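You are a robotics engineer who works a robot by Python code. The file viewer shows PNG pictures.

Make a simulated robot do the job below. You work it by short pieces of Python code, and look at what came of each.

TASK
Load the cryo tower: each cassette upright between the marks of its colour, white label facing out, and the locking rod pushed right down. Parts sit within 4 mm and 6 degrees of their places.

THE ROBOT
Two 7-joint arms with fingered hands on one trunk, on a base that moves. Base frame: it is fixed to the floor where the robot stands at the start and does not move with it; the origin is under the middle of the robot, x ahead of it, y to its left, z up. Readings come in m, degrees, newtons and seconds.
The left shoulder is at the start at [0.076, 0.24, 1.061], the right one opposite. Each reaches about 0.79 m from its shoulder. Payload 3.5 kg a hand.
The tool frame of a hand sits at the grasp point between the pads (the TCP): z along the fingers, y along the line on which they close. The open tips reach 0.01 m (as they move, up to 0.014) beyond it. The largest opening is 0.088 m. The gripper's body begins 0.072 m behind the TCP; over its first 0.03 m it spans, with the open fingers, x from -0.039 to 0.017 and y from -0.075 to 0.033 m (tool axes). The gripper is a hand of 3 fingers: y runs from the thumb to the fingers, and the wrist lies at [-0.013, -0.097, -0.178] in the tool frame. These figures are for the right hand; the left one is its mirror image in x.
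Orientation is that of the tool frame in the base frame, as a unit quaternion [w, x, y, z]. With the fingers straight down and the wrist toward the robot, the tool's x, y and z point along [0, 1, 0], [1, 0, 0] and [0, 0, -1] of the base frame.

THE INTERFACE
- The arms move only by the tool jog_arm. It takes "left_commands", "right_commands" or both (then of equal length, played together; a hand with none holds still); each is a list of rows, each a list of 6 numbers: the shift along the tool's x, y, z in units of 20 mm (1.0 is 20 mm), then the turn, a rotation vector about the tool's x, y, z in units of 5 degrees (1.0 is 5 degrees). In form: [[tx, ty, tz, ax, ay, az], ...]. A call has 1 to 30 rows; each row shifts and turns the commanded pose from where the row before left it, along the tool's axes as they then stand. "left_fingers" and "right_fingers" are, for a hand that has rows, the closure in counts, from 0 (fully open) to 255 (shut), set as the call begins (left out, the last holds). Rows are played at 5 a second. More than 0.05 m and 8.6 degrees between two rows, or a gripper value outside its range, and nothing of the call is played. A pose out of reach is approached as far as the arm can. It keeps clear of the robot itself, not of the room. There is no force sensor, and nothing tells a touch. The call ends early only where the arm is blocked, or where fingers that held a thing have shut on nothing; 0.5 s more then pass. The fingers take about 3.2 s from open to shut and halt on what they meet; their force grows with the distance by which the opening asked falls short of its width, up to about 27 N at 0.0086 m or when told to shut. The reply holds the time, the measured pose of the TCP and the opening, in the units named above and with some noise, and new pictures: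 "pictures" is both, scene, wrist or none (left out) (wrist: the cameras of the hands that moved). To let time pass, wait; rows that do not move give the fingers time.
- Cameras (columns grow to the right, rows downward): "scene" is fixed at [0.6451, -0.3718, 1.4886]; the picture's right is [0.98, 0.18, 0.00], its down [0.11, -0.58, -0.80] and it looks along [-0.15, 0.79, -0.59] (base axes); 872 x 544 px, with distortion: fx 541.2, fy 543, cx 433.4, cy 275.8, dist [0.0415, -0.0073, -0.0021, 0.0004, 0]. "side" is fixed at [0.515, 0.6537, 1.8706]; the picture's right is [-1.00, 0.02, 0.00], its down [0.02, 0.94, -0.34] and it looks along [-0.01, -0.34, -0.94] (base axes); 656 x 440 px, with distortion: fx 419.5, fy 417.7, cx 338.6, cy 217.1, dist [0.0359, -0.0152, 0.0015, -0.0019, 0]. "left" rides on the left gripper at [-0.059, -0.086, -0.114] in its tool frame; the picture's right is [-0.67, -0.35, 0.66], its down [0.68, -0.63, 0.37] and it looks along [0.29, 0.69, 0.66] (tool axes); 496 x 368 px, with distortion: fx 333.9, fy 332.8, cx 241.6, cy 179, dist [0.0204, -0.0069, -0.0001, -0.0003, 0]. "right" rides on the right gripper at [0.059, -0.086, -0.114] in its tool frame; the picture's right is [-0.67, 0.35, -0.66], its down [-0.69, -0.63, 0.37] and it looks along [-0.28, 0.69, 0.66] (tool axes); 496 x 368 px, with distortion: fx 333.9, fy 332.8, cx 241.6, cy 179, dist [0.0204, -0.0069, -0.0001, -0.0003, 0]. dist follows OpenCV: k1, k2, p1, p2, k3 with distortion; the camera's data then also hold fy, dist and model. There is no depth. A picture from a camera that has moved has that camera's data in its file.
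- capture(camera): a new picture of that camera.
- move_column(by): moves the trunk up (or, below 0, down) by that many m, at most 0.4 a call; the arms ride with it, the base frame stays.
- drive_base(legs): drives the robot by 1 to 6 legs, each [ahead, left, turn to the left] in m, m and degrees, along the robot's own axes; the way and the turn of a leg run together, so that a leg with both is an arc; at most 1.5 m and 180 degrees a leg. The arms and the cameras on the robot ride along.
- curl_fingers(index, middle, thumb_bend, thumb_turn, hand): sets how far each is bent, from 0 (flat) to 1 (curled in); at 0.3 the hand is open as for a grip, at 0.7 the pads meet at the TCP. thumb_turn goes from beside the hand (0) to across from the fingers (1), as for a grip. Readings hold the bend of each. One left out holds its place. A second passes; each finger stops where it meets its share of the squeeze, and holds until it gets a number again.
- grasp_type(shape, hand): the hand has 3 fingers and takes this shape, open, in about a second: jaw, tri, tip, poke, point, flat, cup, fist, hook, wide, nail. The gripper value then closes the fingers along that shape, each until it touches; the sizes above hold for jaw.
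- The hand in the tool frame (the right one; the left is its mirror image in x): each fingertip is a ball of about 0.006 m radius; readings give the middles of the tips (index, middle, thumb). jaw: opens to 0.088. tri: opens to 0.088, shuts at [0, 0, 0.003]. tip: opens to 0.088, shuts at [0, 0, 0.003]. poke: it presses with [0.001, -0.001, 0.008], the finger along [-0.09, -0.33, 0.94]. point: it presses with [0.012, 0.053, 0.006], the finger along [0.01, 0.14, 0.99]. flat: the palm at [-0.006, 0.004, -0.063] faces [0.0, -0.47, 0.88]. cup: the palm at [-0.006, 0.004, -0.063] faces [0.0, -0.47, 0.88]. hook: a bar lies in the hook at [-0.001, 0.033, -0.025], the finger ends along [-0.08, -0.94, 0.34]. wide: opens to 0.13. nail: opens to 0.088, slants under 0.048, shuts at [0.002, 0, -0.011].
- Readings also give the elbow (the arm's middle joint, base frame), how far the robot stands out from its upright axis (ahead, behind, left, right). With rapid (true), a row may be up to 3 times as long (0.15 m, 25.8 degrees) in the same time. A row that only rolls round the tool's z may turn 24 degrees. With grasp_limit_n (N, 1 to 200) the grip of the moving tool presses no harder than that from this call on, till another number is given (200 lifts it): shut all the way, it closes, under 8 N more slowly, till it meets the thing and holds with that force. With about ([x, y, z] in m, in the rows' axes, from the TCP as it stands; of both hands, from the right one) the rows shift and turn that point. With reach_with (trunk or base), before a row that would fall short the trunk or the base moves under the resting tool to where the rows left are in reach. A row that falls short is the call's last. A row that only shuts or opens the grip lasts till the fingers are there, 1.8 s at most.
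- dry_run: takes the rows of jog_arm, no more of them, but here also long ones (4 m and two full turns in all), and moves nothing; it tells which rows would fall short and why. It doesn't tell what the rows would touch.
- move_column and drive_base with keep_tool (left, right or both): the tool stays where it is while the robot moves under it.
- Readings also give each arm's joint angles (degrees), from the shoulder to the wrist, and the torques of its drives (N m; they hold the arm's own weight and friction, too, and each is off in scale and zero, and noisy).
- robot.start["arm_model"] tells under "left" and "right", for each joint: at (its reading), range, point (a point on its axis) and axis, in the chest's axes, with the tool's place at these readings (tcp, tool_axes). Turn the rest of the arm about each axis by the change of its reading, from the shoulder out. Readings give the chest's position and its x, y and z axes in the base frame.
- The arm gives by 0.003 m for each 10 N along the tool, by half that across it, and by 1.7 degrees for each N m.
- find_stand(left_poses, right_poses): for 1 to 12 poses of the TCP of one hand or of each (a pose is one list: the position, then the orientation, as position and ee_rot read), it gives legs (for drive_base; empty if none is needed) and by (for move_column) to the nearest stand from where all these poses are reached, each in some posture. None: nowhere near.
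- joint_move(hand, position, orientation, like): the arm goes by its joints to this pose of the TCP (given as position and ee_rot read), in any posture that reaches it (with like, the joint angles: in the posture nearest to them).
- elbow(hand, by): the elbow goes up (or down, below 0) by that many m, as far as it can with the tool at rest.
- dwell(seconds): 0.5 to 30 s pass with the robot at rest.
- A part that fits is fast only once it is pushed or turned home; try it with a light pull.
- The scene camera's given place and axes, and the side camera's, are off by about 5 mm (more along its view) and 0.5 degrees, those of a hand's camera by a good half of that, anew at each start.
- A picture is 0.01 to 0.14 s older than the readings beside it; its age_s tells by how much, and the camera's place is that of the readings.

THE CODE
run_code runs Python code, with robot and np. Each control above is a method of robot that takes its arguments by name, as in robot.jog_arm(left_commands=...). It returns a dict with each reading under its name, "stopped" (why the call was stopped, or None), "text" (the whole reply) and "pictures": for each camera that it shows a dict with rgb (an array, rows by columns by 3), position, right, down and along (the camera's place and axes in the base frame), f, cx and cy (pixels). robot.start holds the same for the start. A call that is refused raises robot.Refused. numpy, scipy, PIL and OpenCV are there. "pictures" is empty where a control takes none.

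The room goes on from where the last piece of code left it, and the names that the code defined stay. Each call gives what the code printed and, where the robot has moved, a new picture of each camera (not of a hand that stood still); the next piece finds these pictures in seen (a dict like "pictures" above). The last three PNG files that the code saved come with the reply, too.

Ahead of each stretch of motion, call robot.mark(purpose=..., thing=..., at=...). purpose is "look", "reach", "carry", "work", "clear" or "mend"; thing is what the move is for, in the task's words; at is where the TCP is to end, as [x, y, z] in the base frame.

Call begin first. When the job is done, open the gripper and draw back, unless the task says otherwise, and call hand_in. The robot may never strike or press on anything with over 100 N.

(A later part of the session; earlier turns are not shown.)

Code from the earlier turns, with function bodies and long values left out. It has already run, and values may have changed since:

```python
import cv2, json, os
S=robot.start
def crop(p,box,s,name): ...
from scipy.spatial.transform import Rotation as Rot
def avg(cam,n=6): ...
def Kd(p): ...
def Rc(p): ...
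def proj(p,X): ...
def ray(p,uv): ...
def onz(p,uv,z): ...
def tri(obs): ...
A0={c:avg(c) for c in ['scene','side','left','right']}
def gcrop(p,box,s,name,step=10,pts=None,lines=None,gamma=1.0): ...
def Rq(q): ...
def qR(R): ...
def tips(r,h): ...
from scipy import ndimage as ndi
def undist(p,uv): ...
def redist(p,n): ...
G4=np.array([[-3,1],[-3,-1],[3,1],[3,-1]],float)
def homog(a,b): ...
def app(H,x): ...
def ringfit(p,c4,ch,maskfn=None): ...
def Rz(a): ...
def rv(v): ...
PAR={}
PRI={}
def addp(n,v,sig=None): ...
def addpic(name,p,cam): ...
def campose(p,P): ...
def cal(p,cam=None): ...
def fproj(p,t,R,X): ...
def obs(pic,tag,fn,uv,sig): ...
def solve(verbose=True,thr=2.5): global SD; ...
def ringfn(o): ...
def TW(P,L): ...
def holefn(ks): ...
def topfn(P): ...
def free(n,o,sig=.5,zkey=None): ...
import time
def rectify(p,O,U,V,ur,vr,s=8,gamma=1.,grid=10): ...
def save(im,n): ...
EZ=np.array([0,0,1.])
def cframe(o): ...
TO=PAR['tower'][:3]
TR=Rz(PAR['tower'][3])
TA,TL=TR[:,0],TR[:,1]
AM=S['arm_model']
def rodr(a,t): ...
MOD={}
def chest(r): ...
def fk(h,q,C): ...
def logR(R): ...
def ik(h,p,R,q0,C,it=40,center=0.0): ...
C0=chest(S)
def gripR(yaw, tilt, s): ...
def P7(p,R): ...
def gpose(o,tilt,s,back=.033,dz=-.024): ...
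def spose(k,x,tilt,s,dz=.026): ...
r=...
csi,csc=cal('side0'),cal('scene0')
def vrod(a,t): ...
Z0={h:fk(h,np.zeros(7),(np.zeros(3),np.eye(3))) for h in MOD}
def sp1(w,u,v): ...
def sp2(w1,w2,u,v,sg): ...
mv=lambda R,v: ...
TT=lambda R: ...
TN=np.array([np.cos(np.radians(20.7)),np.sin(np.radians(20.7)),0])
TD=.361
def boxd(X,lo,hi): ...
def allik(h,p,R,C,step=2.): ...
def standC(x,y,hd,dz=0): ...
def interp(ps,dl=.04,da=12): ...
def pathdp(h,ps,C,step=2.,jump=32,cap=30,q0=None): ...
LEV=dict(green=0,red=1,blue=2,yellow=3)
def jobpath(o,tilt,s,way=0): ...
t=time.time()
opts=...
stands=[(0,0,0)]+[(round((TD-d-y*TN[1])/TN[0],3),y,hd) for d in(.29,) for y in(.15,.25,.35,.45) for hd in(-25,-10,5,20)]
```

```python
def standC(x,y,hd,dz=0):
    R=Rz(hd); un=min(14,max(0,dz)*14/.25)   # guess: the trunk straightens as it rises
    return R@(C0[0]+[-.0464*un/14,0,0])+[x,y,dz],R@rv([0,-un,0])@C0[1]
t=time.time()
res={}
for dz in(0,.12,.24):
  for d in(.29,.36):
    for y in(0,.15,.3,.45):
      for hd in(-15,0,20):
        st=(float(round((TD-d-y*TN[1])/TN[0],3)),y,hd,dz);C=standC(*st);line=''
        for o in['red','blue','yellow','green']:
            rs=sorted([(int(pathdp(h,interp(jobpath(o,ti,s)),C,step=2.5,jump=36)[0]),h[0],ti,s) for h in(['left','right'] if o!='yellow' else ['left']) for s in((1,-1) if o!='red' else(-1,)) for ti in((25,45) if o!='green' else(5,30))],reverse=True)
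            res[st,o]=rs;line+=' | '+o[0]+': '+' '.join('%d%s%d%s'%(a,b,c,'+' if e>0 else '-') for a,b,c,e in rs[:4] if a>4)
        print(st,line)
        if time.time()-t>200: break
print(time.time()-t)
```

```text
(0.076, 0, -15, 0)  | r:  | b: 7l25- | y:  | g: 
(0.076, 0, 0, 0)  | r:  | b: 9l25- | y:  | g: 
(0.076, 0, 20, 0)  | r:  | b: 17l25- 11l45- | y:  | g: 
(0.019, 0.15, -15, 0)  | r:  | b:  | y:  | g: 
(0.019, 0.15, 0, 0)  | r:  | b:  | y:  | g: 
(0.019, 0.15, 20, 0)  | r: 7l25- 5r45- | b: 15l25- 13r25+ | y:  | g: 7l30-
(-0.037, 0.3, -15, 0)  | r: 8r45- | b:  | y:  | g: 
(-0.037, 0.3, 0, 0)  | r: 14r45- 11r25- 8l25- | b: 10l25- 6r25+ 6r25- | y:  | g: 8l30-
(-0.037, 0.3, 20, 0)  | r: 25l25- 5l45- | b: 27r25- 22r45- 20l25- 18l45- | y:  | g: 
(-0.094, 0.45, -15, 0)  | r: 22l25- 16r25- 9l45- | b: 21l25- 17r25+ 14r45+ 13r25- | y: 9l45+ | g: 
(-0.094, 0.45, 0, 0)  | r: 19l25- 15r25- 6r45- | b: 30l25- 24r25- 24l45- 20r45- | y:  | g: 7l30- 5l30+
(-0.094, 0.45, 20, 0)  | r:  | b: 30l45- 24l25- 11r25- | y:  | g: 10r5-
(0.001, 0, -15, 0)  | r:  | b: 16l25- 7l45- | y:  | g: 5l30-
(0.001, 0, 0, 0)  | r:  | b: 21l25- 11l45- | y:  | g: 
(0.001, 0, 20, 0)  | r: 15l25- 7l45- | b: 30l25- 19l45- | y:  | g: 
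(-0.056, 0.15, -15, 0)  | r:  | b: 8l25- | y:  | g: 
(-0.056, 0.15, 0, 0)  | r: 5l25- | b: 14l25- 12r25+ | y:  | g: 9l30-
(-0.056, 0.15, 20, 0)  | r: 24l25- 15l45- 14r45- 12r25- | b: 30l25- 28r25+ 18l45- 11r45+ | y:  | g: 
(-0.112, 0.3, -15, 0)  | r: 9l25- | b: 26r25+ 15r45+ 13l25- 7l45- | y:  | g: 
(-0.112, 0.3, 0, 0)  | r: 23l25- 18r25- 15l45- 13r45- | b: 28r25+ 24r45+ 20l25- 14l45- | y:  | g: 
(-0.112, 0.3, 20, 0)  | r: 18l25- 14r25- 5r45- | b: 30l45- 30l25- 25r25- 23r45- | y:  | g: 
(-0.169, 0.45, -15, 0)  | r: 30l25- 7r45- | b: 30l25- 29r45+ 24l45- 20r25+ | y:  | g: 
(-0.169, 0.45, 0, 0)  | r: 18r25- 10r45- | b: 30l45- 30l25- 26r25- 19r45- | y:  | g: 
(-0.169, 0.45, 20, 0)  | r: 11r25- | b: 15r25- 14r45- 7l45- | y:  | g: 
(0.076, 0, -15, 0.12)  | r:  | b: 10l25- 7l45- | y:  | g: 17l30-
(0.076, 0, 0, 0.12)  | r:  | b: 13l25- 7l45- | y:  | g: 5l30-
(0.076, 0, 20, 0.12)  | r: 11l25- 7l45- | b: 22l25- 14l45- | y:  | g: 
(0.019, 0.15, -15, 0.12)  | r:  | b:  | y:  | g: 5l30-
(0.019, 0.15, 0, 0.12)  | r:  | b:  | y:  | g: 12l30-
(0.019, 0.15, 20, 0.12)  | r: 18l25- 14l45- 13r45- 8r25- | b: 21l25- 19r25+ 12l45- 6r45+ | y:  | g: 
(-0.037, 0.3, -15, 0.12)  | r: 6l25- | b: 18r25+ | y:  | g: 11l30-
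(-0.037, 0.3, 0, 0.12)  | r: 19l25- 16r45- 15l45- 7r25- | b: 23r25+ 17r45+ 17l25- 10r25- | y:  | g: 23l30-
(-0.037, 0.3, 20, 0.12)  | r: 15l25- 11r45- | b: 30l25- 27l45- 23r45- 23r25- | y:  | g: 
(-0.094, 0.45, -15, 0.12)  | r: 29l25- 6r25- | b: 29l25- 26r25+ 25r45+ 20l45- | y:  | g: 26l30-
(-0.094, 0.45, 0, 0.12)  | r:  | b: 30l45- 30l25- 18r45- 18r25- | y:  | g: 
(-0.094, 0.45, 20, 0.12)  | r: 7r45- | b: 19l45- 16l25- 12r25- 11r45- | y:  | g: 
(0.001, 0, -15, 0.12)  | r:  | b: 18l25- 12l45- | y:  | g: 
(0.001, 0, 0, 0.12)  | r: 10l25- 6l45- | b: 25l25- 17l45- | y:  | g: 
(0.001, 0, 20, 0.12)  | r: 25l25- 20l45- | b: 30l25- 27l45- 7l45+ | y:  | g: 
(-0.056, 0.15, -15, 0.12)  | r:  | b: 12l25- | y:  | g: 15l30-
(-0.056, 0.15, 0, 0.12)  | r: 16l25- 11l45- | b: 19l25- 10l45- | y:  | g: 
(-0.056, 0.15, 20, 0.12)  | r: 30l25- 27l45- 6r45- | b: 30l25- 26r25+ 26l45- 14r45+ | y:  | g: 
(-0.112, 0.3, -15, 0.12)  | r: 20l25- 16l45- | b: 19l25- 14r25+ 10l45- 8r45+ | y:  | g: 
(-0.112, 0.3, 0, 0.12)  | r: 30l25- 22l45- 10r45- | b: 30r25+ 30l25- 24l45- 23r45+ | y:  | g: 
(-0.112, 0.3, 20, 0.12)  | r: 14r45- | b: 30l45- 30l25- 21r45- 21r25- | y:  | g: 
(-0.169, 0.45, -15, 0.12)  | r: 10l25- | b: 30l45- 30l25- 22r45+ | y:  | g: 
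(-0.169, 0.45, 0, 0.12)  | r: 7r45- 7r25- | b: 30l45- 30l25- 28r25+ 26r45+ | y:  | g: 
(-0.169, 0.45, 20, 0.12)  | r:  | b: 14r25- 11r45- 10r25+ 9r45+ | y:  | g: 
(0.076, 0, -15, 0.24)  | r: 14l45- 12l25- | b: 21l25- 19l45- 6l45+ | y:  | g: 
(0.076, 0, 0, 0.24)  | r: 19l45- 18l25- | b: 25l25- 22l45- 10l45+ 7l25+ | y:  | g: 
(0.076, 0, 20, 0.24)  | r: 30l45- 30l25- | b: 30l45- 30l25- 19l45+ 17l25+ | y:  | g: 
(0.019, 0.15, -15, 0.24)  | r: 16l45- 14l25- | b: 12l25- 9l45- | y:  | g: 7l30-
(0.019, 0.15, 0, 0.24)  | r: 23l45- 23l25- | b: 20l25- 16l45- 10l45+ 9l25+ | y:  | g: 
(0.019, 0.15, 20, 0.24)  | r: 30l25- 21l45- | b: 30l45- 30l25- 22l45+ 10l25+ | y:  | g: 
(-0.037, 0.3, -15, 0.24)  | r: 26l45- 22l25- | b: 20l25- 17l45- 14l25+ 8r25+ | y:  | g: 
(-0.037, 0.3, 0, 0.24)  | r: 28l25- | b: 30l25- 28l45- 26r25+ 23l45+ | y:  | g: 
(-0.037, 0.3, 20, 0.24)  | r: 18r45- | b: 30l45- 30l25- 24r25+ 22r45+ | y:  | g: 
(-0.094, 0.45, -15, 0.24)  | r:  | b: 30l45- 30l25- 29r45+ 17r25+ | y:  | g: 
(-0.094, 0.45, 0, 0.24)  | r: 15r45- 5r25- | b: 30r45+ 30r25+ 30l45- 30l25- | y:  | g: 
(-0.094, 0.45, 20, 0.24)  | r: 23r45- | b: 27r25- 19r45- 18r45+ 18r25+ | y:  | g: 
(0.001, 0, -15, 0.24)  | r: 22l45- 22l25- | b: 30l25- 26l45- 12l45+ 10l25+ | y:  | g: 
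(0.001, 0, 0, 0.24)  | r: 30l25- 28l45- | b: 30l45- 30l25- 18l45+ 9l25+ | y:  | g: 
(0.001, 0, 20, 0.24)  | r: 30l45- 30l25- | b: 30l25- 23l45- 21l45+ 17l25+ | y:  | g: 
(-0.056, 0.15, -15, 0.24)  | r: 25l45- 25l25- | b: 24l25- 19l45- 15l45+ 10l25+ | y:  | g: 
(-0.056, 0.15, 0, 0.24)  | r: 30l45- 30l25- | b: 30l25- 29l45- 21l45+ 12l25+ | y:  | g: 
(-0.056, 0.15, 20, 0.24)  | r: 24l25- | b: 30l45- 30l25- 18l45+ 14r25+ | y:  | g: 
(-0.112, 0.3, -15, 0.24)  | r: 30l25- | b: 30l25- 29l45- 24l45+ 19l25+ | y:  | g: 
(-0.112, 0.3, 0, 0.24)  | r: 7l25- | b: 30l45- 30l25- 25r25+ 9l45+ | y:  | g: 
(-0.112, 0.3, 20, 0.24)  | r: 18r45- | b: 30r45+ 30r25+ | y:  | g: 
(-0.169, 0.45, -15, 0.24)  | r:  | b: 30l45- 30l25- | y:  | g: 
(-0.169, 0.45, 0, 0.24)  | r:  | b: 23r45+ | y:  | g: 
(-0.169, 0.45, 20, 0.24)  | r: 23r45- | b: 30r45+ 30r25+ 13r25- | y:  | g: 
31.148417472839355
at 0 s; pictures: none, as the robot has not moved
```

```python
t=time.time()
def lim(h,qs):
    lo,hi=MOD[h]['rng'].T;m=np.minimum(qs-lo,hi-qs);i,j=np.unravel_index(m.argmin(),m.shape);return 'j%d@%d/%d'%(j+1,i,len(qs))
for dz in(0,):
  for d in(.29,.32):
    for y in(.36,.42,.48):
      for hd in(-20,-12,-4,4):
        st=(float(round((TD-d-y*TN[1])/TN[0],3)),y,hd,dz);C=standC(*st);line=''
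        for o,h,s in[('red','right',-1),('blue','right',-1),('blue','left',-1),('yellow','left',1),('green','left',1),('green','left',-1),('green','right',-1)]:
            rs=[(pathdp(h,interp(jobpath(o,ti,s),.03,9),C,step=1.5,jump=36),ti) for ti in ((35,45,55) if o=='yellow' else (15,28,40))]
            (v,qs),ti=max(rs,key=lambda a:a[0][0])
            line+=' | %s%s%+d: '%(o[0],h[0].upper(),s)+('%2d t%d %s'%(v,ti,lim(h,qs)) if v>0 else '--')
        print(d,st[:3],line)
print(time.time()-t)
```

```text
0.29 (-0.06, 0.36, -20)  | rR-1: 13 t40 j2@19/20 | bR-1: -- | bL-1:  7 t15 j4@10/18 | yL+1: -- | gL+1: -- | gL-1:  2 t28 j1@27/28 | gR-1: --
0.29 (-0.06, 0.36, -12)  | rR-1: 15 t40 j3@5/20 | bR-1:  6 t15 j5@17/18 | bL-1: 15 t15 j4@10/18 | yL+1:  2 t35 j1@14/25 | gL+1: -- | gL-1:  2 t28 j3@18/28 | gR-1: --
0.29 (-0.06, 0.36, -4)  | rR-1: 16 t15 j5@21/22 | bR-1: 16 t15 j5@17/18 | bL-1: 22 t15 j5@2/18 | yL+1:  9 t35 j4@14/25 | gL+1: -- | gL-1: 13 t28 j3@17/28 | gR-1: --
0.29 (-0.06, 0.36, 4)  | rR-1: 17 t15 j4@5/22 | bR-1: 28 t15 j5@17/18 | bL-1: 22 t28 j4@8/17 | yL+1: 11 t45 j1@14/24 | gL+1: -- | gL-1:  8 t15 j3@26/29 | gR-1: --
0.29 (-0.083, 0.42, -20)  | rR-1: 12 t40 j7@0/20 | bR-1:  4 t15 j6@4/18 | bL-1: 17 t15 j4@9/18 | yL+1:  5 t35 j4@14/25 | gL+1: -- | gL-1:  3 t40 j4@19/27 | gR-1: --
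0.29 (-0.083, 0.42, -12)  | rR-1: 17 t15 j5@21/22 | bR-1: 16 t15 j5@16/18 | bL-1: 25 t15 j4@9/18 | yL+1: 12 t35 j4@14/25 | gL+1: -- | gL-1: 11 t28 j3@17/28 | gR-1: --
0.29 (-0.083, 0.42, -4)  | rR-1: 23 t15 j4@6/22 | bR-1: 27 t15 j5@17/18 | bL-1: 26 t15 j5@2/18 | yL+1: 11 t45 j6@19/24 | gL+1: -- | gL-1: 18 t28 j3@17/28 | gR-1: --
0.29 (-0.083, 0.42, 4)  | rR-1: 15 t15 j4@6/22 | bR-1: 25 t15 j3@17/18 | bL-1: 30 t28 j4@8/17 | yL+1: -- | gL+1:  4 t28 j3@6/28 | gL-1: 15 t15 j3@20/29 | gR-1: --
0.29 (-0.105, 0.48, -20)  | rR-1: 17 t15 j5@21/22 | bR-1: 15 t15 j5@13/18 | bL-1: 29 t15 j4@8/18 | yL+1: 16 t35 j4@14/25 | gL+1: -- | gL-1: 13 t40 j4@18/27 | gR-1: --
0.29 (-0.105, 0.48, -12)  | rR-1: 23 t15 j5@21/22 | bR-1: 25 t15 j5@17/18 | bL-1: 30 t15 j5@2/18 | yL+1:  8 t45 j6@19/24 | gL+1: -- | gL-1: 15 t28 j3@17/28 | gR-1: --
0.29 (-0.105, 0.48, -4)  | rR-1: 21 t15 j3@21/22 | bR-1: 25 t15 j5@17/18 | bL-1: 30 t15 j5@2/18 | yL+1: -- | gL+1: -- | gL-1: 14 t28 j6@2/28 | gR-1: --
0.29 (-0.105, 0.48, 4)  | rR-1: 15 t15 j4@7/22 | bR-1: 21 t15 j5@17/18 | bL-1: 30 t28 j2@10/17 | yL+1: -- | gL+1: -- | gL-1:  9 t15 j3@26/29 | gR-1: --
0.32 (-0.092, 0.36, -20)  | rR-1:  9 t40 j2@19/20 | bR-1: -- | bL-1: 14 t15 j4@10/18 | yL+1:  1 t35 j4@14/25 | gL+1: -- | gL-1: -- | gR-1: --
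0.32 (-0.092, 0.36, -12)  | rR-1: 14 t40 j3@6/20 | bR-1:  2 t15 j5@13/18 | bL-1: 20 t15 j5@2/18 | yL+1:  8 t35 j4@14/25 | gL+1: -- | gL-1:  7 t40 j4@20/27 | gR-1: --
0.32 (-0.092, 0.36, -4)  | rR-1: 18 t28 j5@20/21 | bR-1: 16 t15 j5@17/18 | bL-1: 21 t28 j4@8/17 | yL+1: 10 t45 j4@14/24 | gL+1: -- | gL-1: 12 t28 j3@19/28 | gR-1: --
0.32 (-0.092, 0.36, 4)  | rR-1: 23 t15 j4@5/22 | bR-1: 28 t15 j3@17/18 | bL-1: 27 t28 j5@2/17 | yL+1: -- | gL+1: -- | gL-1: 13 t15 j3@25/29 | gR-1: --
0.32 (-0.115, 0.42, -20)  | rR-1: 12 t28 j5@20/21 | bR-1: -- | bL-1: 23 t15 j5@2/18 | yL+1: 10 t35 j4@14/25 | gL+1:  2 t15 j5@12/29 | gL-1:  9 t40 j4@19/27 | gR-1: --
0.32 (-0.115, 0.42, -12)  | rR-1: 17 t15 j5@21/22 | bR-1: 15 t15 j5@17/18 | bL-1: 24 t15 j5@2/18 | yL+1: 12 t45 j4@14/24 | gL+1: -- | gL-1: 12 t28 j3@18/28 | gR-1: --
0.32 (-0.115, 0.42, -4)  | rR-1: 24 t15 j5@21/22 | bR-1: 26 t15 j5@17/18 | bL-1: 30 t28 j4@8/17 | yL+1: -- | gL+1: -- | gL-1: 12 t28 j3@3/28 | gR-1: --
0.32 (-0.115, 0.42, 4)  | rR-1: 22 t15 j4@6/22 | bR-1: 25 t15 j5@17/18 | bL-1: 30 t28 j5@2/17 | yL+1: -- | gL+1: -- | gL-1: 13 t15 j3@26/29 | gR-1: --
0.32 (-0.138, 0.48, -20)  | rR-1: 11 t28 j3@4/21 | bR-1:  8 t28 j6@2/17 | bL-1: 27 t15 j5@2/18 | yL+1: 16 t45 j5@11/24 | gL+1: -- | gL-1: 10 t28 j3@17/28 | gR-1: --
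0.32 (-0.138, 0.48, -12)  | rR-1: 19 t15 j7@2/22 | bR-1: 24 t15 j6@4/18 | bL-1: 30 t28 j4@8/17 | yL+1: -- | gL+1: -- | gL-1: 13 t28 j6@2/28 | gR-1: --
0.32 (-0.138, 0.48, -4)  | rR-1: 22 t15 j3@21/22 | bR-1: 25 t15 j3@17/18 | bL-1: 30 t15 j5@2/18 | yL+1: -- | gL+1: -- | gL-1:  8 t15 j3@26/29 | gR-1: --
0.32 (-0.138, 0.48, 4)  | rR-1: 19 t15 j3@21/22 | bR-1: 21 t15 j5@17/18 | bL-1: 30 t28 j2@13/17 | yL+1: -- | gL+1: -- | gL-1: -- | gR-1: --
31.373364448547363
at 0 s; pictures: none, as the robot has not moved
```

```python
ST=(-.085,.42,-9);C1=standC(*ST)
for o,h,s,ti in[('red','right',-1,25),('blue','right',-1,20),('blue','left',-1,25),('yellow','left',1,40),('green','left',-1,28)]:
    v,qs=pathdp(h,interp(jobpath(o,ti,s),.03,9),C1,step=1,jump=36);print(o,h,v);print(np.round(qs[::2]).astype(int),np.round(qs[-1]))
# rod
cr=cal('right0')
kb=tri([(csc,(390.3,460.7)),(csi,(341.6,141.3)),(cr,(79.7,226.5))]);ke=tri([(csc,(367.5,464.3)),(csi,(352.2,137.5)),(cr,(71.5,248))]);print(kb,ke)
RD=PAR['rodtip']-ke[0];print(np.linalg.norm(RD),np.linalg.norm(kb[0]-ke[0]),np.degrees(np.arctan2(RD[1],RD[0])))
KN=(kb[0]+ke[0])/2
for s in(-1,1):
  for ti in(0,20,40):
    line=''
    for hd in(-20,0,20,40,60,80,100):
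      for flip in(0,):
        R0=gripR(21.3,ti,s);Y=Rz(hd+180*0)
        # rod down: pitch the grip frame by 90 deg; fingers then head to hd
        R1=Rz(hd+180)@rv([0,90,0])@gripR(0,ti,s)
        ins=[(TO+[0,0,.26],R1),(TO+[0,0,.017],R1)]
        v0,_=pathdp('right',interp(ins,.03,9),C1,step=1.5,jump=36)
        v,qs=pathdp('right',interp([(KN,R0),(KN+[0,0,.1],R0),(np.array([.48,.15,1.3]),R1)]+ins,.03,9),C1,step=1.5,jump=36)
        line+=' | %d: %d %d'%(hd,v0,v)
    print(s,ti,line)
```

```text
red right 19.45774011608225
[[ 104   51  -97  105 -115   30 -122]
 [ 112   54  -97  107 -103   33 -128]
 [ 120   52 -105  114 -132   40  -85]
 [ 134   44 -118  119 -143   48  -52]
 [ 136   38 -116  119 -141   65  -43]
 [ 137   31 -114  116 -135   80  -37]
 [ 137   25 -112  109 -128   93  -33]
 [ 135   20 -109  100 -124  106  -31]
 [ 131   17 -109   86 -126  105  -41]
 [ 128   15 -109   80 -133  104  -37]
 [ 128   12 -114   84 -145  101  -18]] [ 128.   12. -114.   84. -145.  101.  -18.]
blue right 20.812874732066604
[[ 114   12  -96   77 -111  137    4]
 [ 122   15  -96   78 -108  141   -1]
 [ 127   14  -98   80 -115  142  -18]
 [ 129   16  -97   85 -124  141  -33]
 [ 132   19  -98   90 -126  132  -42]
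 [ 134   25  -99   97 -128  120  -49]
 [ 132   20 -101   81 -129  117  -58]
 [ 131   18 -103   77 -132  112  -53]
 [ 132   17 -107   83 -139  106  -34]] [ 133.   16. -111.   85. -142.  103.  -24.]
blue left 22.421719056780447
[[  62   39  -42  113  123  -94  -51]
 [  66   37  -34  114  131 -104  -39]
 [  63   33  -27  118  119 -106  -22]
 [  63   31  -25  120  107 -109   -4]
 [  65   28  -24  122   97 -116   15]
 [  72   31  -31  120   90 -117   35]
 [  73   34  -30  110   88 -107   22]
 [  73   36  -32  107   78  -99   12]
 [  69   36  -35  112   59  -92    5]] [ 69.  36. -35. 112.  59. -92.   5.]
yellow left 12.839251066350386
[[  95   38  -92   45 -118   31  -92]
 [ 102   49  -98   61 -126   37  -78]
 [ 110   56 -104   73 -127   41  -72]
 [ 119   62 -111   86 -133   49  -61]
 [ 129   64 -119  102 -141   61  -47]
 [ 139   63 -125  114 -143   72  -37]
 [ 149   58 -130  124 -139   81  -27]
 [ 157   53 -131  131 -132   88  -19]
 [ 154   37 -121  118 -119  102  -17]
 [ 152   22 -117   99 -110  115  -20]
 [ 149   16 -119   83 -109  122  -26]
 [ 145   15 -123   74 -111  119  -33]
 [ 143   14 -126   73 -118  117  -26]] [ 143.   14. -126.   73. -118.  117.  -26.]
green left 14.476902642799786
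[[ 110   53 -119   67 -111  136  -95]
 [ 111   54 -119   66 -101  138  -83]
 [ 113   56 -120   69  -86  132  -65]
 [ 115   61 -120   74  -71  122  -44]
 [ 118   65 -122   83  -55  105  -21]
 [ 122   68 -125   93  -40   84   -1]
 [ 126   70 -127  104  -29   62   19]
 [ 130   71 -130  115  -20   38   39]
 [ 132   65 -132  120  -11   15   56]
 [ 133   57 -132  124   12   -8   62]
 [ 133   47 -129  124   25  -29   79]
 [ 133   41 -130  117   31  -32   83]
 [ 131   42 -132  106   30  -20   75]
 [ 127   42 -129  109   23  -39   80]] [ 125.   40. -129.  109.   20.  -49.   82.]
(array([0.4973, 0.0519, 0.8445]), [array([-0.2,  0.4]), array([0.3, 0.1]), array([ 0.5, -0.7])]) (array([0.4688, 0.0411, 0.8462]), [array([ 0.3, -0.4]), array([-0.2,  0. ]), array([-0.2,  0.9])])
0.2529250960992352 0.03059601178228504 21.342165655784044
-1 0  | -20: 30 24 | 0: 30 20 | 20: 30 17 | 40: 30 -1 | 60: 13 -1 | 80: -1 -1 | 100: -1 -1
-1 20  | -20: 30 23 | 0: 30 23 | 20: 30 21 | 40: 30 -1 | 60: -1 -1 | 80: -1 -1 | 100: -1 -1
-1 40  | -20: 30 25 | 0: 30 23 | 20: 24 16 | 40: -1 -1 | 60: -1 -1 | 80: -1 -1 | 100: -1 -1
1 0  | -20: -1 -1 | 0: 20 5 | 20: 30 5 | 40: 24 -1 | 60: 30 -1 | 80: 30 -1 | 100: 30 -1
1 20  | -20: -1 -1 | 0: 21 12 | 20: 22 18 | 40: 20 10 | 60: 30 9 | 80: 30 5 | 100: 30 10
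1 40  | -20: -1 -1 | 0: -1 -1 | 20: 20 20 | 40: 26 17 | 60: 30 25 | 80: 30 25 | 100: 24 18
at 0 s; pictures: none, as the robot has not moved
```

```python
from scipy.interpolate import PchipInterpolator
def expR(w): return cv2.Rodrigues(np.array(w,float))[0]
def pose(r,h): return np.array(r[h+'_position']),Rq(r[h+'_ee_rot'])
def torows(ps):
    return [[float(x) for x in np.r_[R0.T@(p1-p0)/.02,np.degrees(logR(R0.T@R1))/5]] for (p0,R0),(p1,R1) in zip(ps,ps[1:])]
def smooth(ws,v=.03,w=7.,n=None,ramp=2.):
    qs=[Rot.from_matrix(R).as_quat() for p,R in ws]
    for i in range(1,len(qs)):
        if qs[i]@qs[i-1]<0: qs[i]=-qs[i]
    vs=np.broadcast_to(v,len(ws)-1)
    T=np.r_[0,np.cumsum([max(np.linalg.norm(b[0]-a[0])/vv,np.degrees(np.linalg.norm(logR(a[1].T@b[1])))/w,1e-3) for a,b,vv in zip(ws,ws[1:],vs)])]
    f=PchipInterpolator(T,np.c_[[p for p,R in ws],qs]);N=n or int(np.ceil(T[-1]+min(ramp,T[-1])))
    while True:
        k=np.arange(N)+.5;sp=np.minimum(1,np.minimum(k,N-k)/ramp+.1);u=np.r_[0,np.cumsum(sp)];u=u/u[-1]*T[-1]
        ps=[(x[:3],Rot.from_quat(x[3:]).as_matrix()) for x in f(u)];rw=np.array(torows(ps))
        if np.linalg.norm(rw[:,:3],axis=1).max()<2.4 and np.linalg.norm(rw[:,3:],axis=1).max()<1.68: return ps
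        N+=1
def equiv(ps,st):
    R=Rz(st[2]);return [(R.T@(p-[st[0],st[1],0]),R.T@Q) for p,Q in ps]
jp=jobpath('red',25,-1);pre=(jp[0][0]+[0,0,.08],jp[0][1])
ps=[pose(S,'right')]+equiv([pre]+jp,ST)
print(robot.dry_run(right_commands=torows(interp(ps,.1,30)))['text']);print(ps[-1][0]+np.array(S['right_fingertips'])@ps[-1][1].T)
jb=jobpath('blue',20,-1);preb=(jb[0][0]+[0,0,.08],jb[0][1])
ps=[pose(S,'right')]+equiv([pre]+jp+[spose(1,-.06,45,-1),preb]+jb,ST)
print(robot.dry_run(right_commands=torows(interp(ps,.15,40)))['text'])
```

```text
every row is in reach
right fingertips at the last pose, as now bent (base frame): [[0.627, 0.007, 0.909], [0.62, 0.004, 0.898], [0.593, 0.1, 0.906]]
[[0.6276 0.0074 0.9068]
 [0.6202 0.0043 0.8953]
 [0.5941 0.1008 0.9027]]
every row is in reach
right fingertips at the last pose, as now bent (base frame): [[0.627, 0.007, 0.964], [0.62, 0.004, 0.953], [0.593, 0.1, 0.961]]
at 0 s; pictures: scene, side
```

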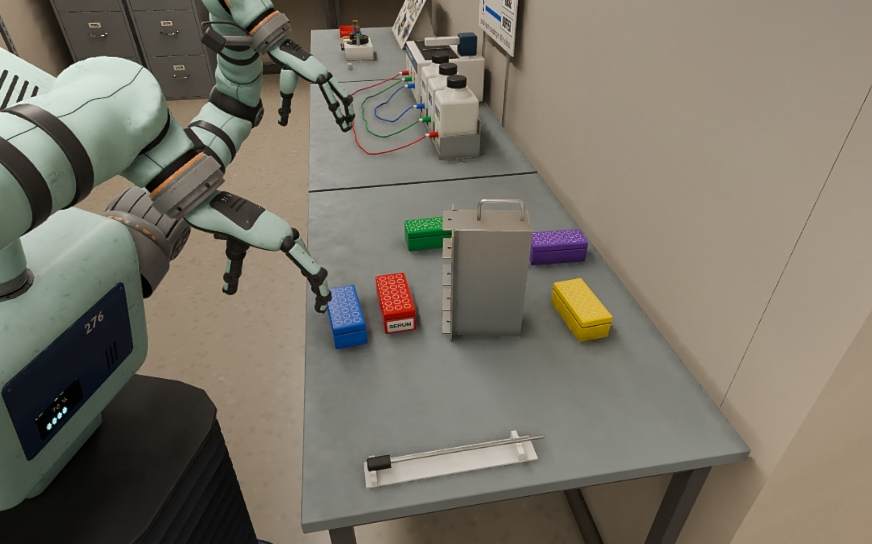

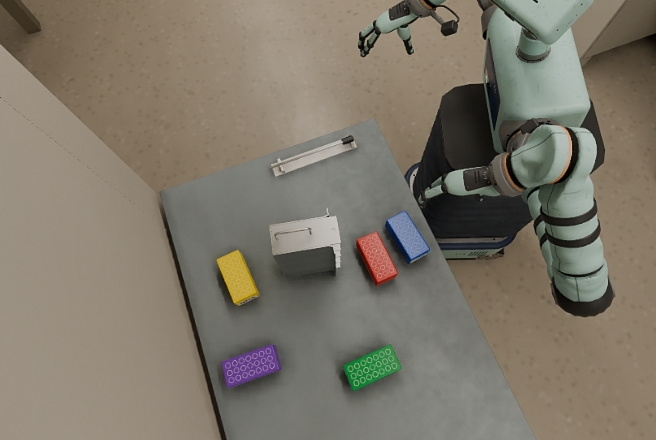

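```python
robot.mark(purpose='reach',thing='red cassette',at=[float(x) for x in jp[0][0]])
r=robot.drive_base(legs=[[-.118,.412,-9]]);LAST=r
print(r['text'])
```

```text
t: 3.3
left_position: [0.2794, 0.7506, 1.1911]
left_ee_rot: [0.0, 0.759, 0.651, -0.001]
left_width: 0.0876
left_shape: jaw
left_bend: [0.3, 0.3, 0.3, 0.97]
left_fingertips: [[-0.0053, 0.0491, 0.0015], [0.0091, 0.0497, 0.0036], [-0.0002, -0.0506, 0.0012]]
left_joint angles: [-17.5, 102.5, 94.9, 113.8, 164.2, -140.6, 92.8]
left_joint torques: [2.5, 8.16, 2.27, -2.64, -0.22, 0.08, 0.0]
left_elbow: [0.0865, 0.9358, 1.1543]
right_position: [0.3112, 0.3823, 1.1529]
right_ee_rot: [-0.001, 0.759, 0.651, -0.002]
right_width: 0.0876
right_shape: jaw
right_bend: [0.3, 0.3, 0.3, 0.97]
right_fingertips: [[0.0048, 0.0493, 0.0016], [-0.0091, 0.0499, 0.0029], [-0.0003, -0.0499, 0.0018]]
right_joint angles: [150.1, 48.8, -81.1, 108.1, -112.3, 109.0, -123.4]
right_joint torques: [8.61, 3.58, 4.16, -3.36, -0.21, -0.22, 0.07]
right_elbow: [0.1534, 0.1029, 1.3191]
trunk travel left (down, up): [-0.15, 0.304]
robot x, y, heading: [-0.09, 0.429, -8.7]
stands out: [0.469, 0.248, 0.597, 0.334]
chest position: [-0.045, 0.4241, 1.0667]
chest axes: [[0.9584, -0.1481, -0.2441], [0.1524, 0.9883, -0.0014], [0.2415, -0.0358, 0.9697]]
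at 3 s; pictures: scene, right, left, side
```

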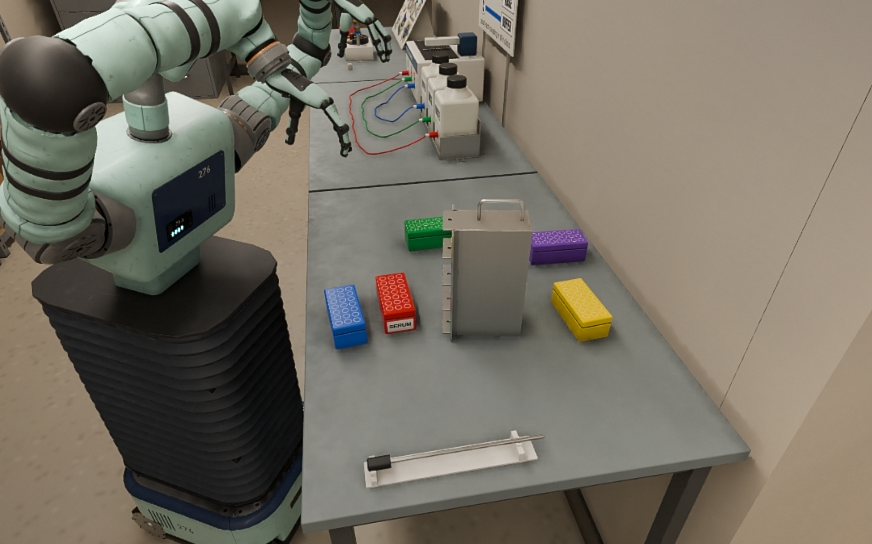

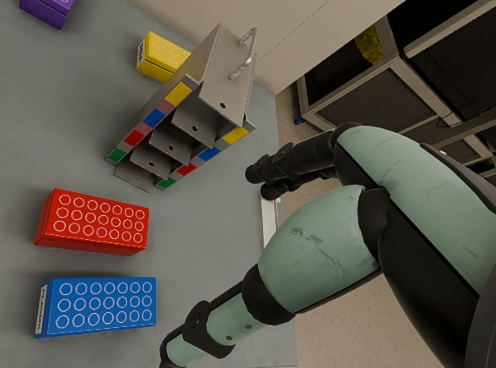

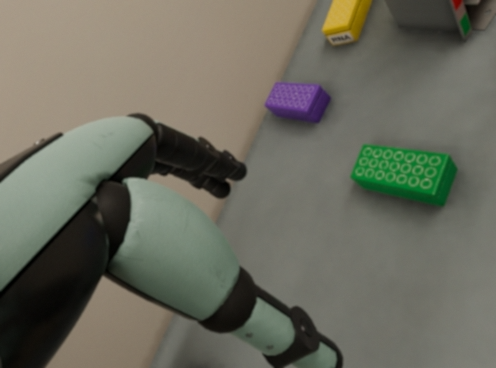

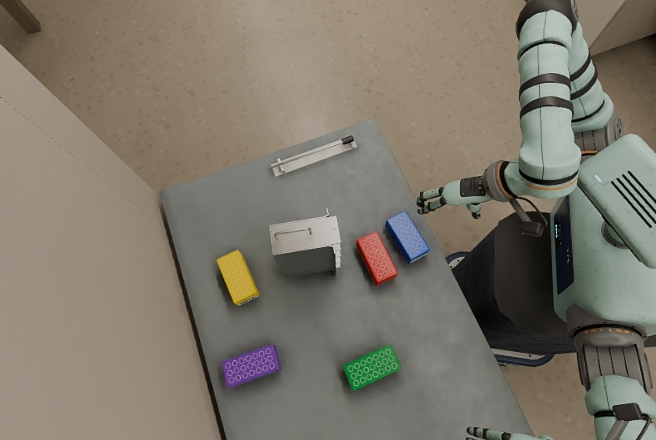

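```python
pp=[robot.capture(camera='right')['pictures']['right'] for i in range(6)]
print(np.std([q['position'] for q in pp],0),np.std([q['along'] for q in pp],0))
CH=dict(red=1,blue=0,yellow=2,purple=1,green=0)
addpic('right1',avg('right',8),'right');addpic('left1',avg('left',8),'left')
def ringauto(p,c4,ch,mf=None,srch=3):
    # coarse shift search, then the fine fit
    c4=np.array(c4,float);im=ndi.gaussian_filter(p['rgb'][:,:,ch].astype(float),.5);H=homog(G4,undist(p,c4))
    cs=np.array([[i,j] for i in range(-3,4) for j in(-1,0,1)],float);an=np.linspace(0,2*np.pi,12,endpoint=False)
    on=redist(p,app(H,(cs[:,None]+.356*np.c_[np.cos(an),np.sin(an)/1.04][None]).reshape(-1,2))).reshape(21,12,2);off=redist(p,app(H,cs))
    h,w=im.shape;ok=(off[:,0]>3)&(off[:,0]<w-3)&(off[:,1]>3)&(off[:,1]<h-3)
    if mf is not None: ok&=mf(np.clip(np.round(off),0,[w-1,h-1]).astype(int))
    on=on[ok].reshape(-1,2);off=off[ok];g=lambda u:ndi.map_coordinates(im,u.T[::-1],order=1,mode='nearest').mean()
    d=max(((g(on+[a,b])-g(off+[a,b]),a,b) for a in np.linspace(-srch,srch,13) for b in np.linspace(-srch,srch,13)))
    return ringfit(p,c4+d[1:],ch,mf)
def addrings(pic,os_,sig=.15,mf=None,srch=3):
    p=cal(pic)
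    for o in os_:
        c4=proj(p,ringfn(o)(PAR));q,x,e=ringauto(p,c4,CH[o],mf,srch);print(pic,o,np.round(q-c4,1).ravel(),x,round(e,2))
        if e>.5: obs(pic,o,ringfn(o),q,sig)
addrings('right1',['red','blue']);addrings('left1',['green'])
def towerlines(P):
    a,b,c,d=P['tdim'];pt=P['pitch'][0];L=[]
    for k in range(5):
        z=-k*pt;L+=[([-a,-b,z],[-a,b,z]),([-a,-b,z],[.004,-b,z]),([-a,b,z],[.004,b,z])]
    L+=[([.014,s*d,0],[c,s*d,0]) for s in(1,-1)]+[([c,-d,0],[c,d,0])]+[([.004,s*y,0],[.004,s*y,-4*pt-.003]) for s in(1,-1) for y in(.033,.0505)]
    return [TW(P,l) for l in L]
def ov(p,L): return [tuple(proj(p,l)) for l in L]
p=cal('right1');gcrop(p,(95,15,265,200),7,'a.png',gamma=.7);gcrop(p,(95,15,265,200),7,'b.png',gamma=.7,lines=ov(p,towerlines(PAR)),pts=proj(p,holefn(range(5))(PAR)))
p=cal('left1');gcrop(p,(255,0,496,215),5,'c.png',gamma=.7,lines=ov(p,towerlines(PAR)),pts=proj(p,np.vstack([ringfn(o)(PAR) for o in['yellow','purple','green']])))
```

```text
[0. 0. 0.] [0. 0. 0.]
right1 red [-0.4  0.7 -0.4  0.7  0.   0.9  0.   0.9] [0.3637 0.0448] 0.9
right1 blue [ 0.   0.6  0.   0.6 -0.5  0.5 -0.6  0.5] [0.3638 0.0485] 0.92
left1 green [-1.1  0.8 -1.   0.8 -1.3  1.  -1.3  1. ] [0.341  0.1259] 0.85
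at 3 s; pictures: a.png, b.png, c.png
```

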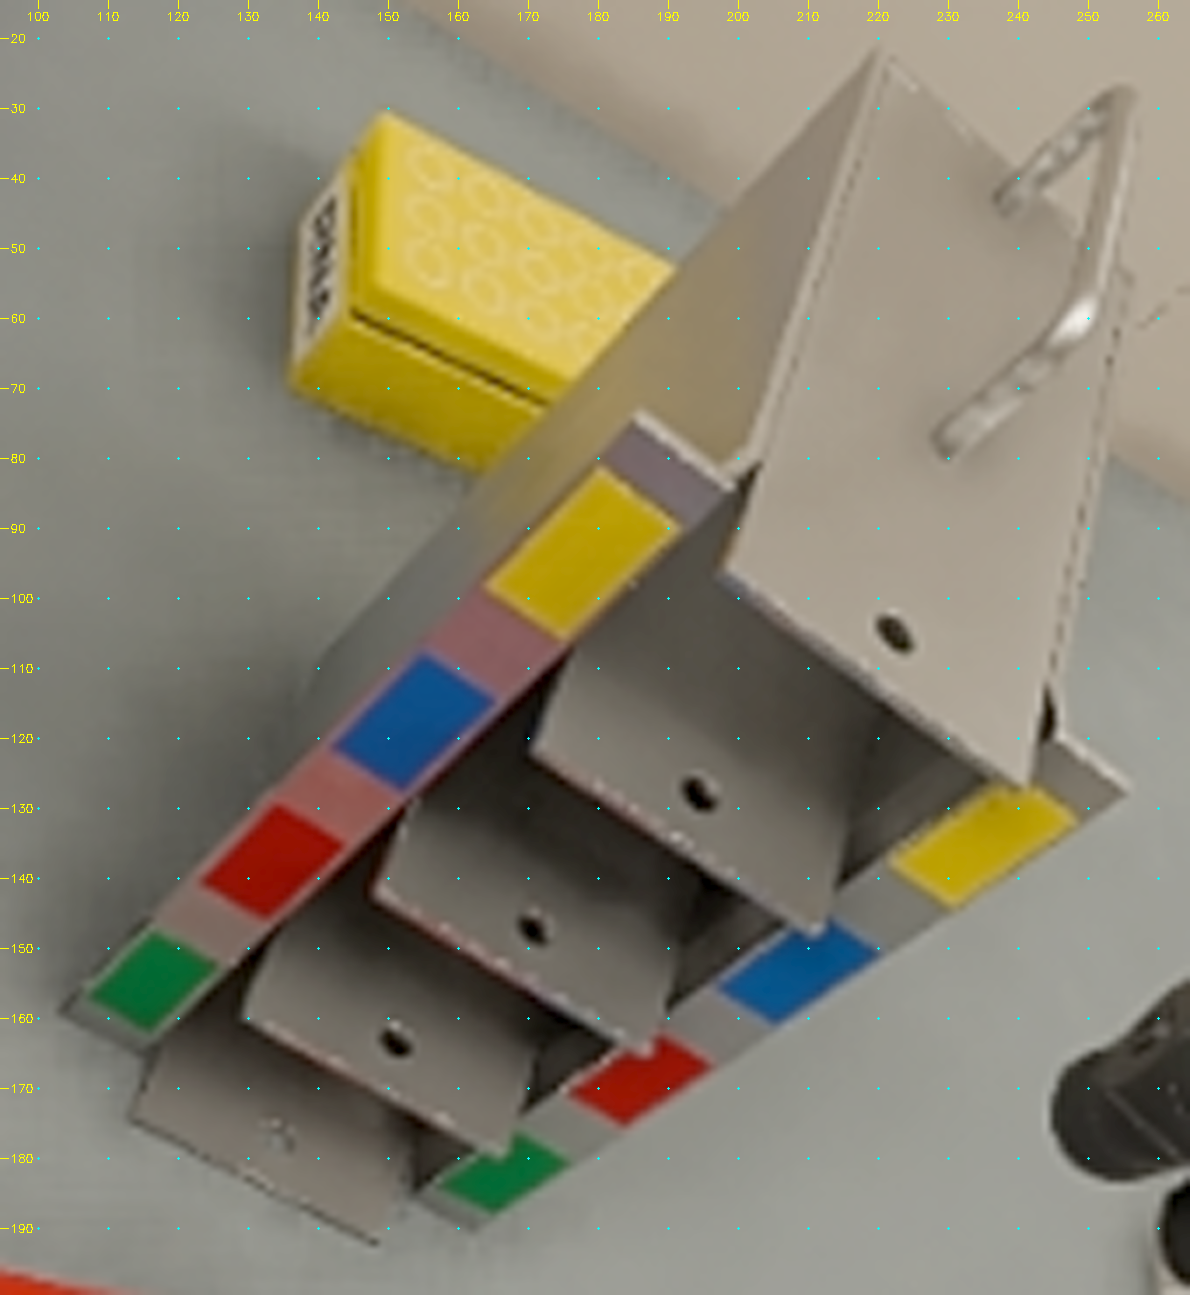

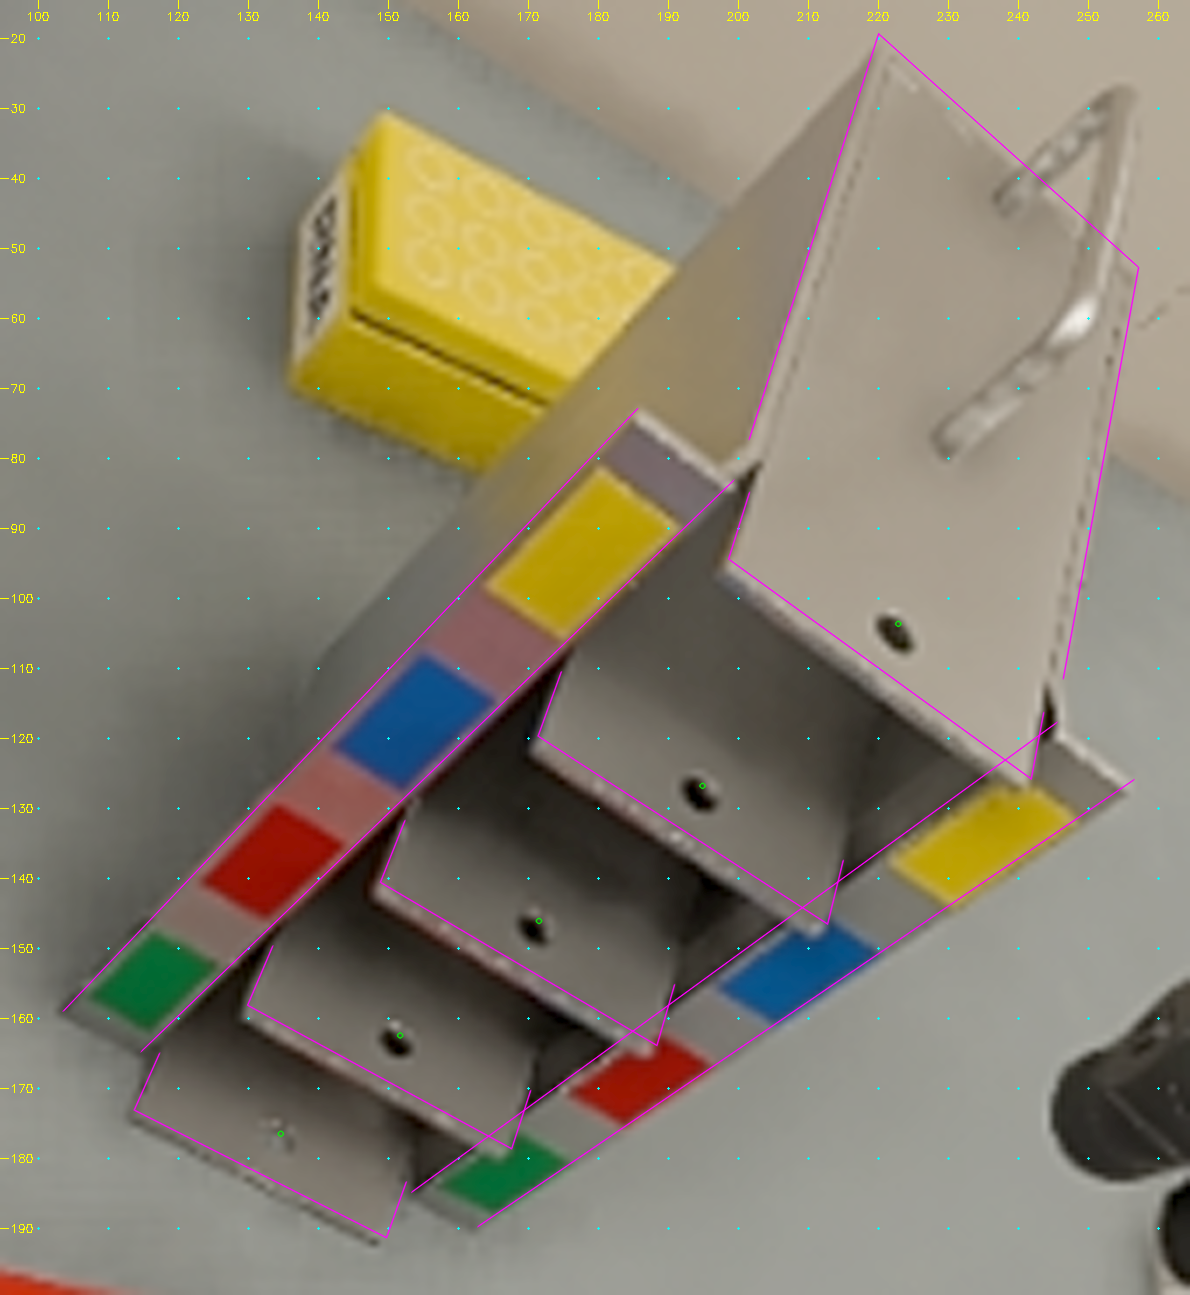

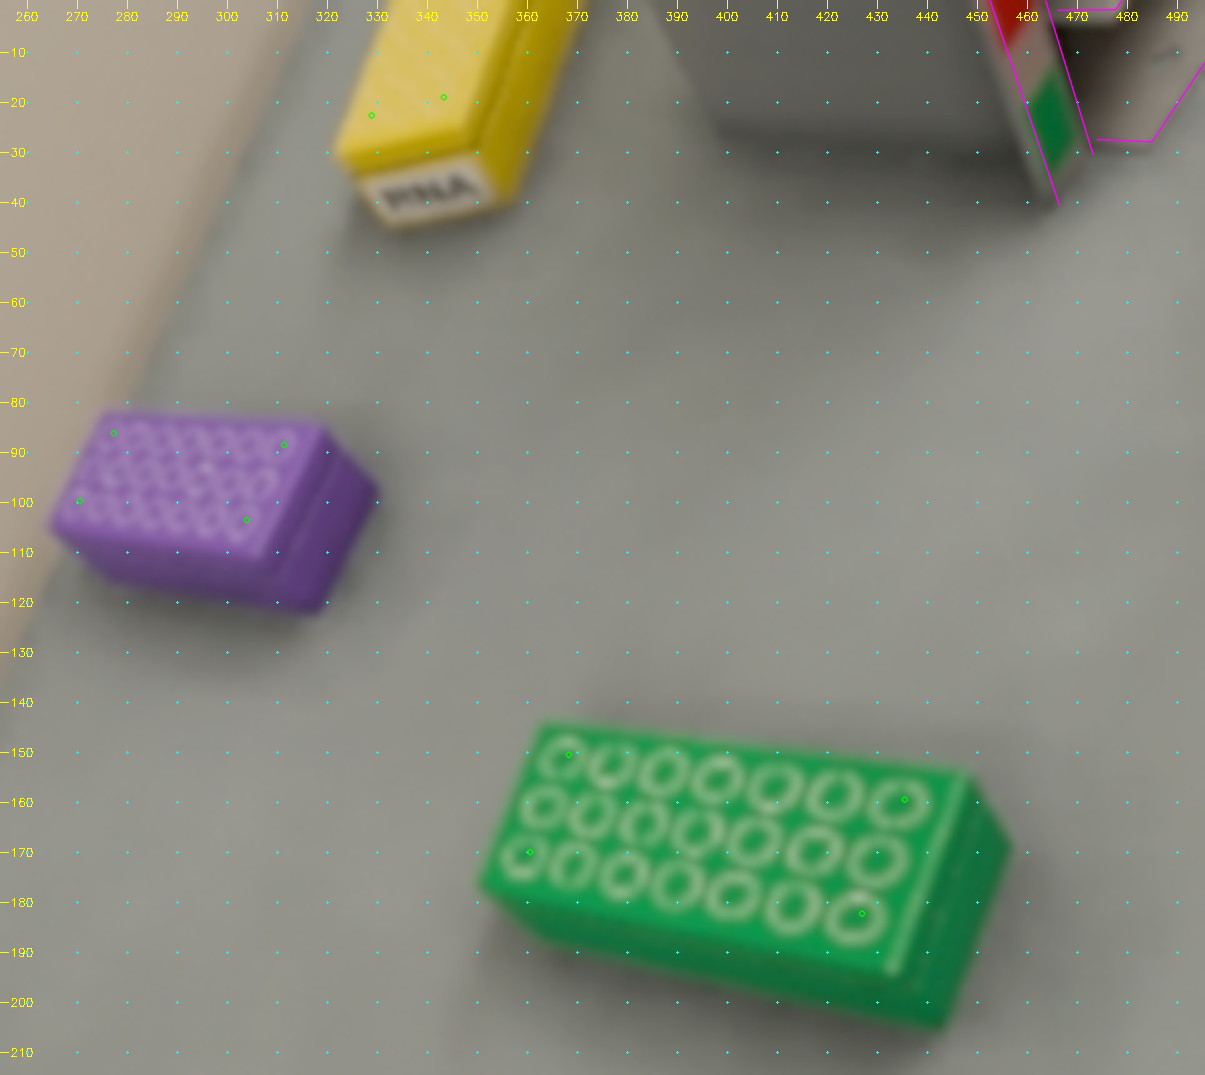

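```python
addp('mark',[.0035,.042,-.029],.003)
def markfn(ks): return lambda P:TW(P,[[P['mark'][0],s*P['mark'][1],P['mark'][2]-(3-k)*P['pitch'][0]] for k,s in ks])
def samp(p,X):
    q=fproj(p,p['position'],Rc(p),X.reshape(-1,3)).astype(np.float32).reshape(X.shape[:-1]+(2,))
    return cv2.remap(p['rgb'].astype(np.float32),q[...,0],q[...,1],cv2.INTER_LINEAR)
def updT():
    global TO,TR,TA,TL
    TO=PAR['tower'][:3].copy();TR=Rz(PAR['tower'][3]);TA,TL=TR[:,0],TR[:,1]
def markpx(p,k,s):
    c=markfn([(k,s)])(PAR)[0];uu,vv=np.meshgrid(np.arange(-.013,.0131,.0002),np.arange(-.024,.0241,.0002))
    for it in range(2):
        X=c+uu[...,None]*TL+vv[...,None]*EZ;im=samp(p,X);chroma=im-im.mean(2,keepdims=True)
        c0=np.median(chroma[(abs(uu)<.004)&(abs(vv)<.009)],0);w=chroma@c0/(c0@c0)
        bg=max(0,np.median(w[(abs(uu)<.005)&(abs(vv)>.021)]));m=w>(1+bg)/2
        lab,_=ndi.label(m);m=lab==lab[m.shape[0]//2,m.shape[1]//2];c=X[m].mean(0)
    return proj(p,c)[0],m.sum()*.04
def addmarks(pic,ks,sig=.2):
    p=cal(pic);o=[markpx(p,*k) for k in ks];print(pic,'areas',[int(a[1]) for a in o]);obs(pic,'marks',markfn(ks),[a[0] for a in o],sig)
def holepx(p,k):
    c=holefn([k])(PAR)[0];uu,vv=np.meshgrid(np.arange(-.007,.0071,.0001),np.arange(-.007,.0071,.0001))
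    for it in range(2):
        X=c+uu[...,None]*TL+vv[...,None]*TA;im=samp(p,X).mean(2);m=im<(np.median(im)*.6+im.min()*.4);c=X[m].mean(0)
    return proj(p,c)[0],2*np.sqrt(m.sum()*.01/np.pi)
addmarks('right1',[(k,1) for k in range(4)]);addmarks('left0',[(k,s) for k in range(4) for s in(1,-1)],.3);addmarks('left1',[(0,1)],.4)
p=cal('right1');o=[holepx(p,k) for k in(4,3,2,1)];print(o);obs('right1','holes',holefn([4,3,2,1]),[a[0] for a in o],.25)
obs('right1','top',topfn,[(241.8,126.6),(197.8,95.6),(256.5,54),(220.2,21)],.5)
def rmk(P): return TW(P,[[P['mark'][0],-P['mark'][1]+s*.0075,P['mark'][2]-(3-k)*P['pitch'][0]-.016] for k in(3,2,1,0) for s in(1,-1)])
PRI['pitch']=(np.array([.055]),np.array([.0005]))
solve();updT()
for k in PAR: print(k,PAR[k],'+-',SD[k])
p=cal('right1')
save(np.hstack([rectify(p,TO+PAR['mark'][0]*TA,-TL,EZ,(-65,65),(-240,15),5,.7),np.vstack([rectify(p,TO-k*PAR['pitch'][0]*EZ,-TL,TA,(-65,65),(-20,31),5,.7) for k in range(5)])[:1275]]),'a.png')
```

```text
right1 areas [440, 487, 428, 500]
left0 areas [390, 387, 415, 450, 368, 439, 455, 485]
left1 areas [409]
[(array([222.3255, 105.1416]), np.float64(6.86829856168453)), (array([194.2033, 128.2072]), np.float64(6.425819670342557)), (array([170.5474, 147.4358]), np.float64(5.720337079202036)), (array([151.0067, 163.7087]), np.float64(5.949458743754555))]
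rms 0.48097026650689884
cam_scene [-0.0024  0.003  -0.0101  0.1893 -0.4662  0.1072] +- [0.0014 0.0012 0.0014 0.0769 0.0874 0.061 ]
cam_side [-0.0011 -0.0012 -0.0018  0.0666 -0.1401 -0.1595] +- [0.0019 0.002  0.0014 0.1114 0.1049 0.0874]
cam_left [-0.0028 -0.0021  0.0027 -0.045  -0.2056 -0.0053] +- [0.0008 0.0007 0.001  0.1083 0.1025 0.0865]
cam_right [-0.0003 -0.0014 -0.0067 -0.0227  0.0047 -0.2418] +- [0.0007 0.0008 0.001  0.1142 0.104  0.0875]
pn_left0 [-0.0003  0.0001  0.0001 -0.0157 -0.0454  0.0197] +- [0.0004 0.0004 0.0004 0.0528 0.0543 0.0553]
pn_right0 [-0.      0.0002  0.     -0.0356 -0.0002 -0.0184] +- [0.0004 0.0004 0.0004 0.0552 0.0541 0.0573]
grid [0.0154 0.016 ] +- [0. 0.]
ztop [0.8691] +- [0.0009]
red [  0.4192   0.3898 113.0654] +- [0.0007 0.0006 0.1122]
blue [  0.3383   0.3349 -62.8303] +- [0.0007 0.0005 0.1049]
yellow [  0.7625   0.4321 -64.4739] +- [0.001  0.0008 0.1984]
purple [   0.7164    0.6374 -162.3193] +- [0.0011 0.0009 0.2008]
green [   0.4423    0.6464 -158.0315] +- [0.0009 0.0008 0.1424]
tower [0.5241 0.3773 1.0427 8.6787] +- [0.0007 0.0006 0.0007 0.1543]
pitch [0.0549] +- [0.0002]
tdim [0.0109 0.0303 0.1305 0.0325] +- [0.0004 0.0003 0.0005 0.0003]
zt [0.8185] +- [0.0017]
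zrest [0.8232] +- [0.0011]
rest_fl [0.6839 0.146 ] +- [0.001  0.0009]
rest_fr [0.6983 0.1088] +- [0.001  0.0009]
rest_nl [0.4556 0.0572] +- [0.0008 0.0008]
rest_nr [0.4702 0.02  ] +- [0.0008 0.0008]
rodtip [0.705  0.1328 0.8441] +- [0.0012 0.001  0.0014]
tab1 [ 0.4012 -0.0418] +- [0.0011 0.0011]
tab2 [0.9979 0.1842] +- [0.002  0.0017]
pn_right1 [-0.     -0.0003 -0.0001  0.0346  0.0004  0.009 ] +- [0.0004 0.0004 0.0004 0.0544 0.0537 0.0565]
pn_left1 [ 0.0002 -0.0001 -0.      0.0139  0.0368 -0.0199] +- [0.0004 0.0004 0.0004 0.0534 0.054  0.0559]
mark [ 0.0036  0.0422 -0.0283] +- [0.0004 0.0001 0.0005]
at 3 s; pictures: a.png
```

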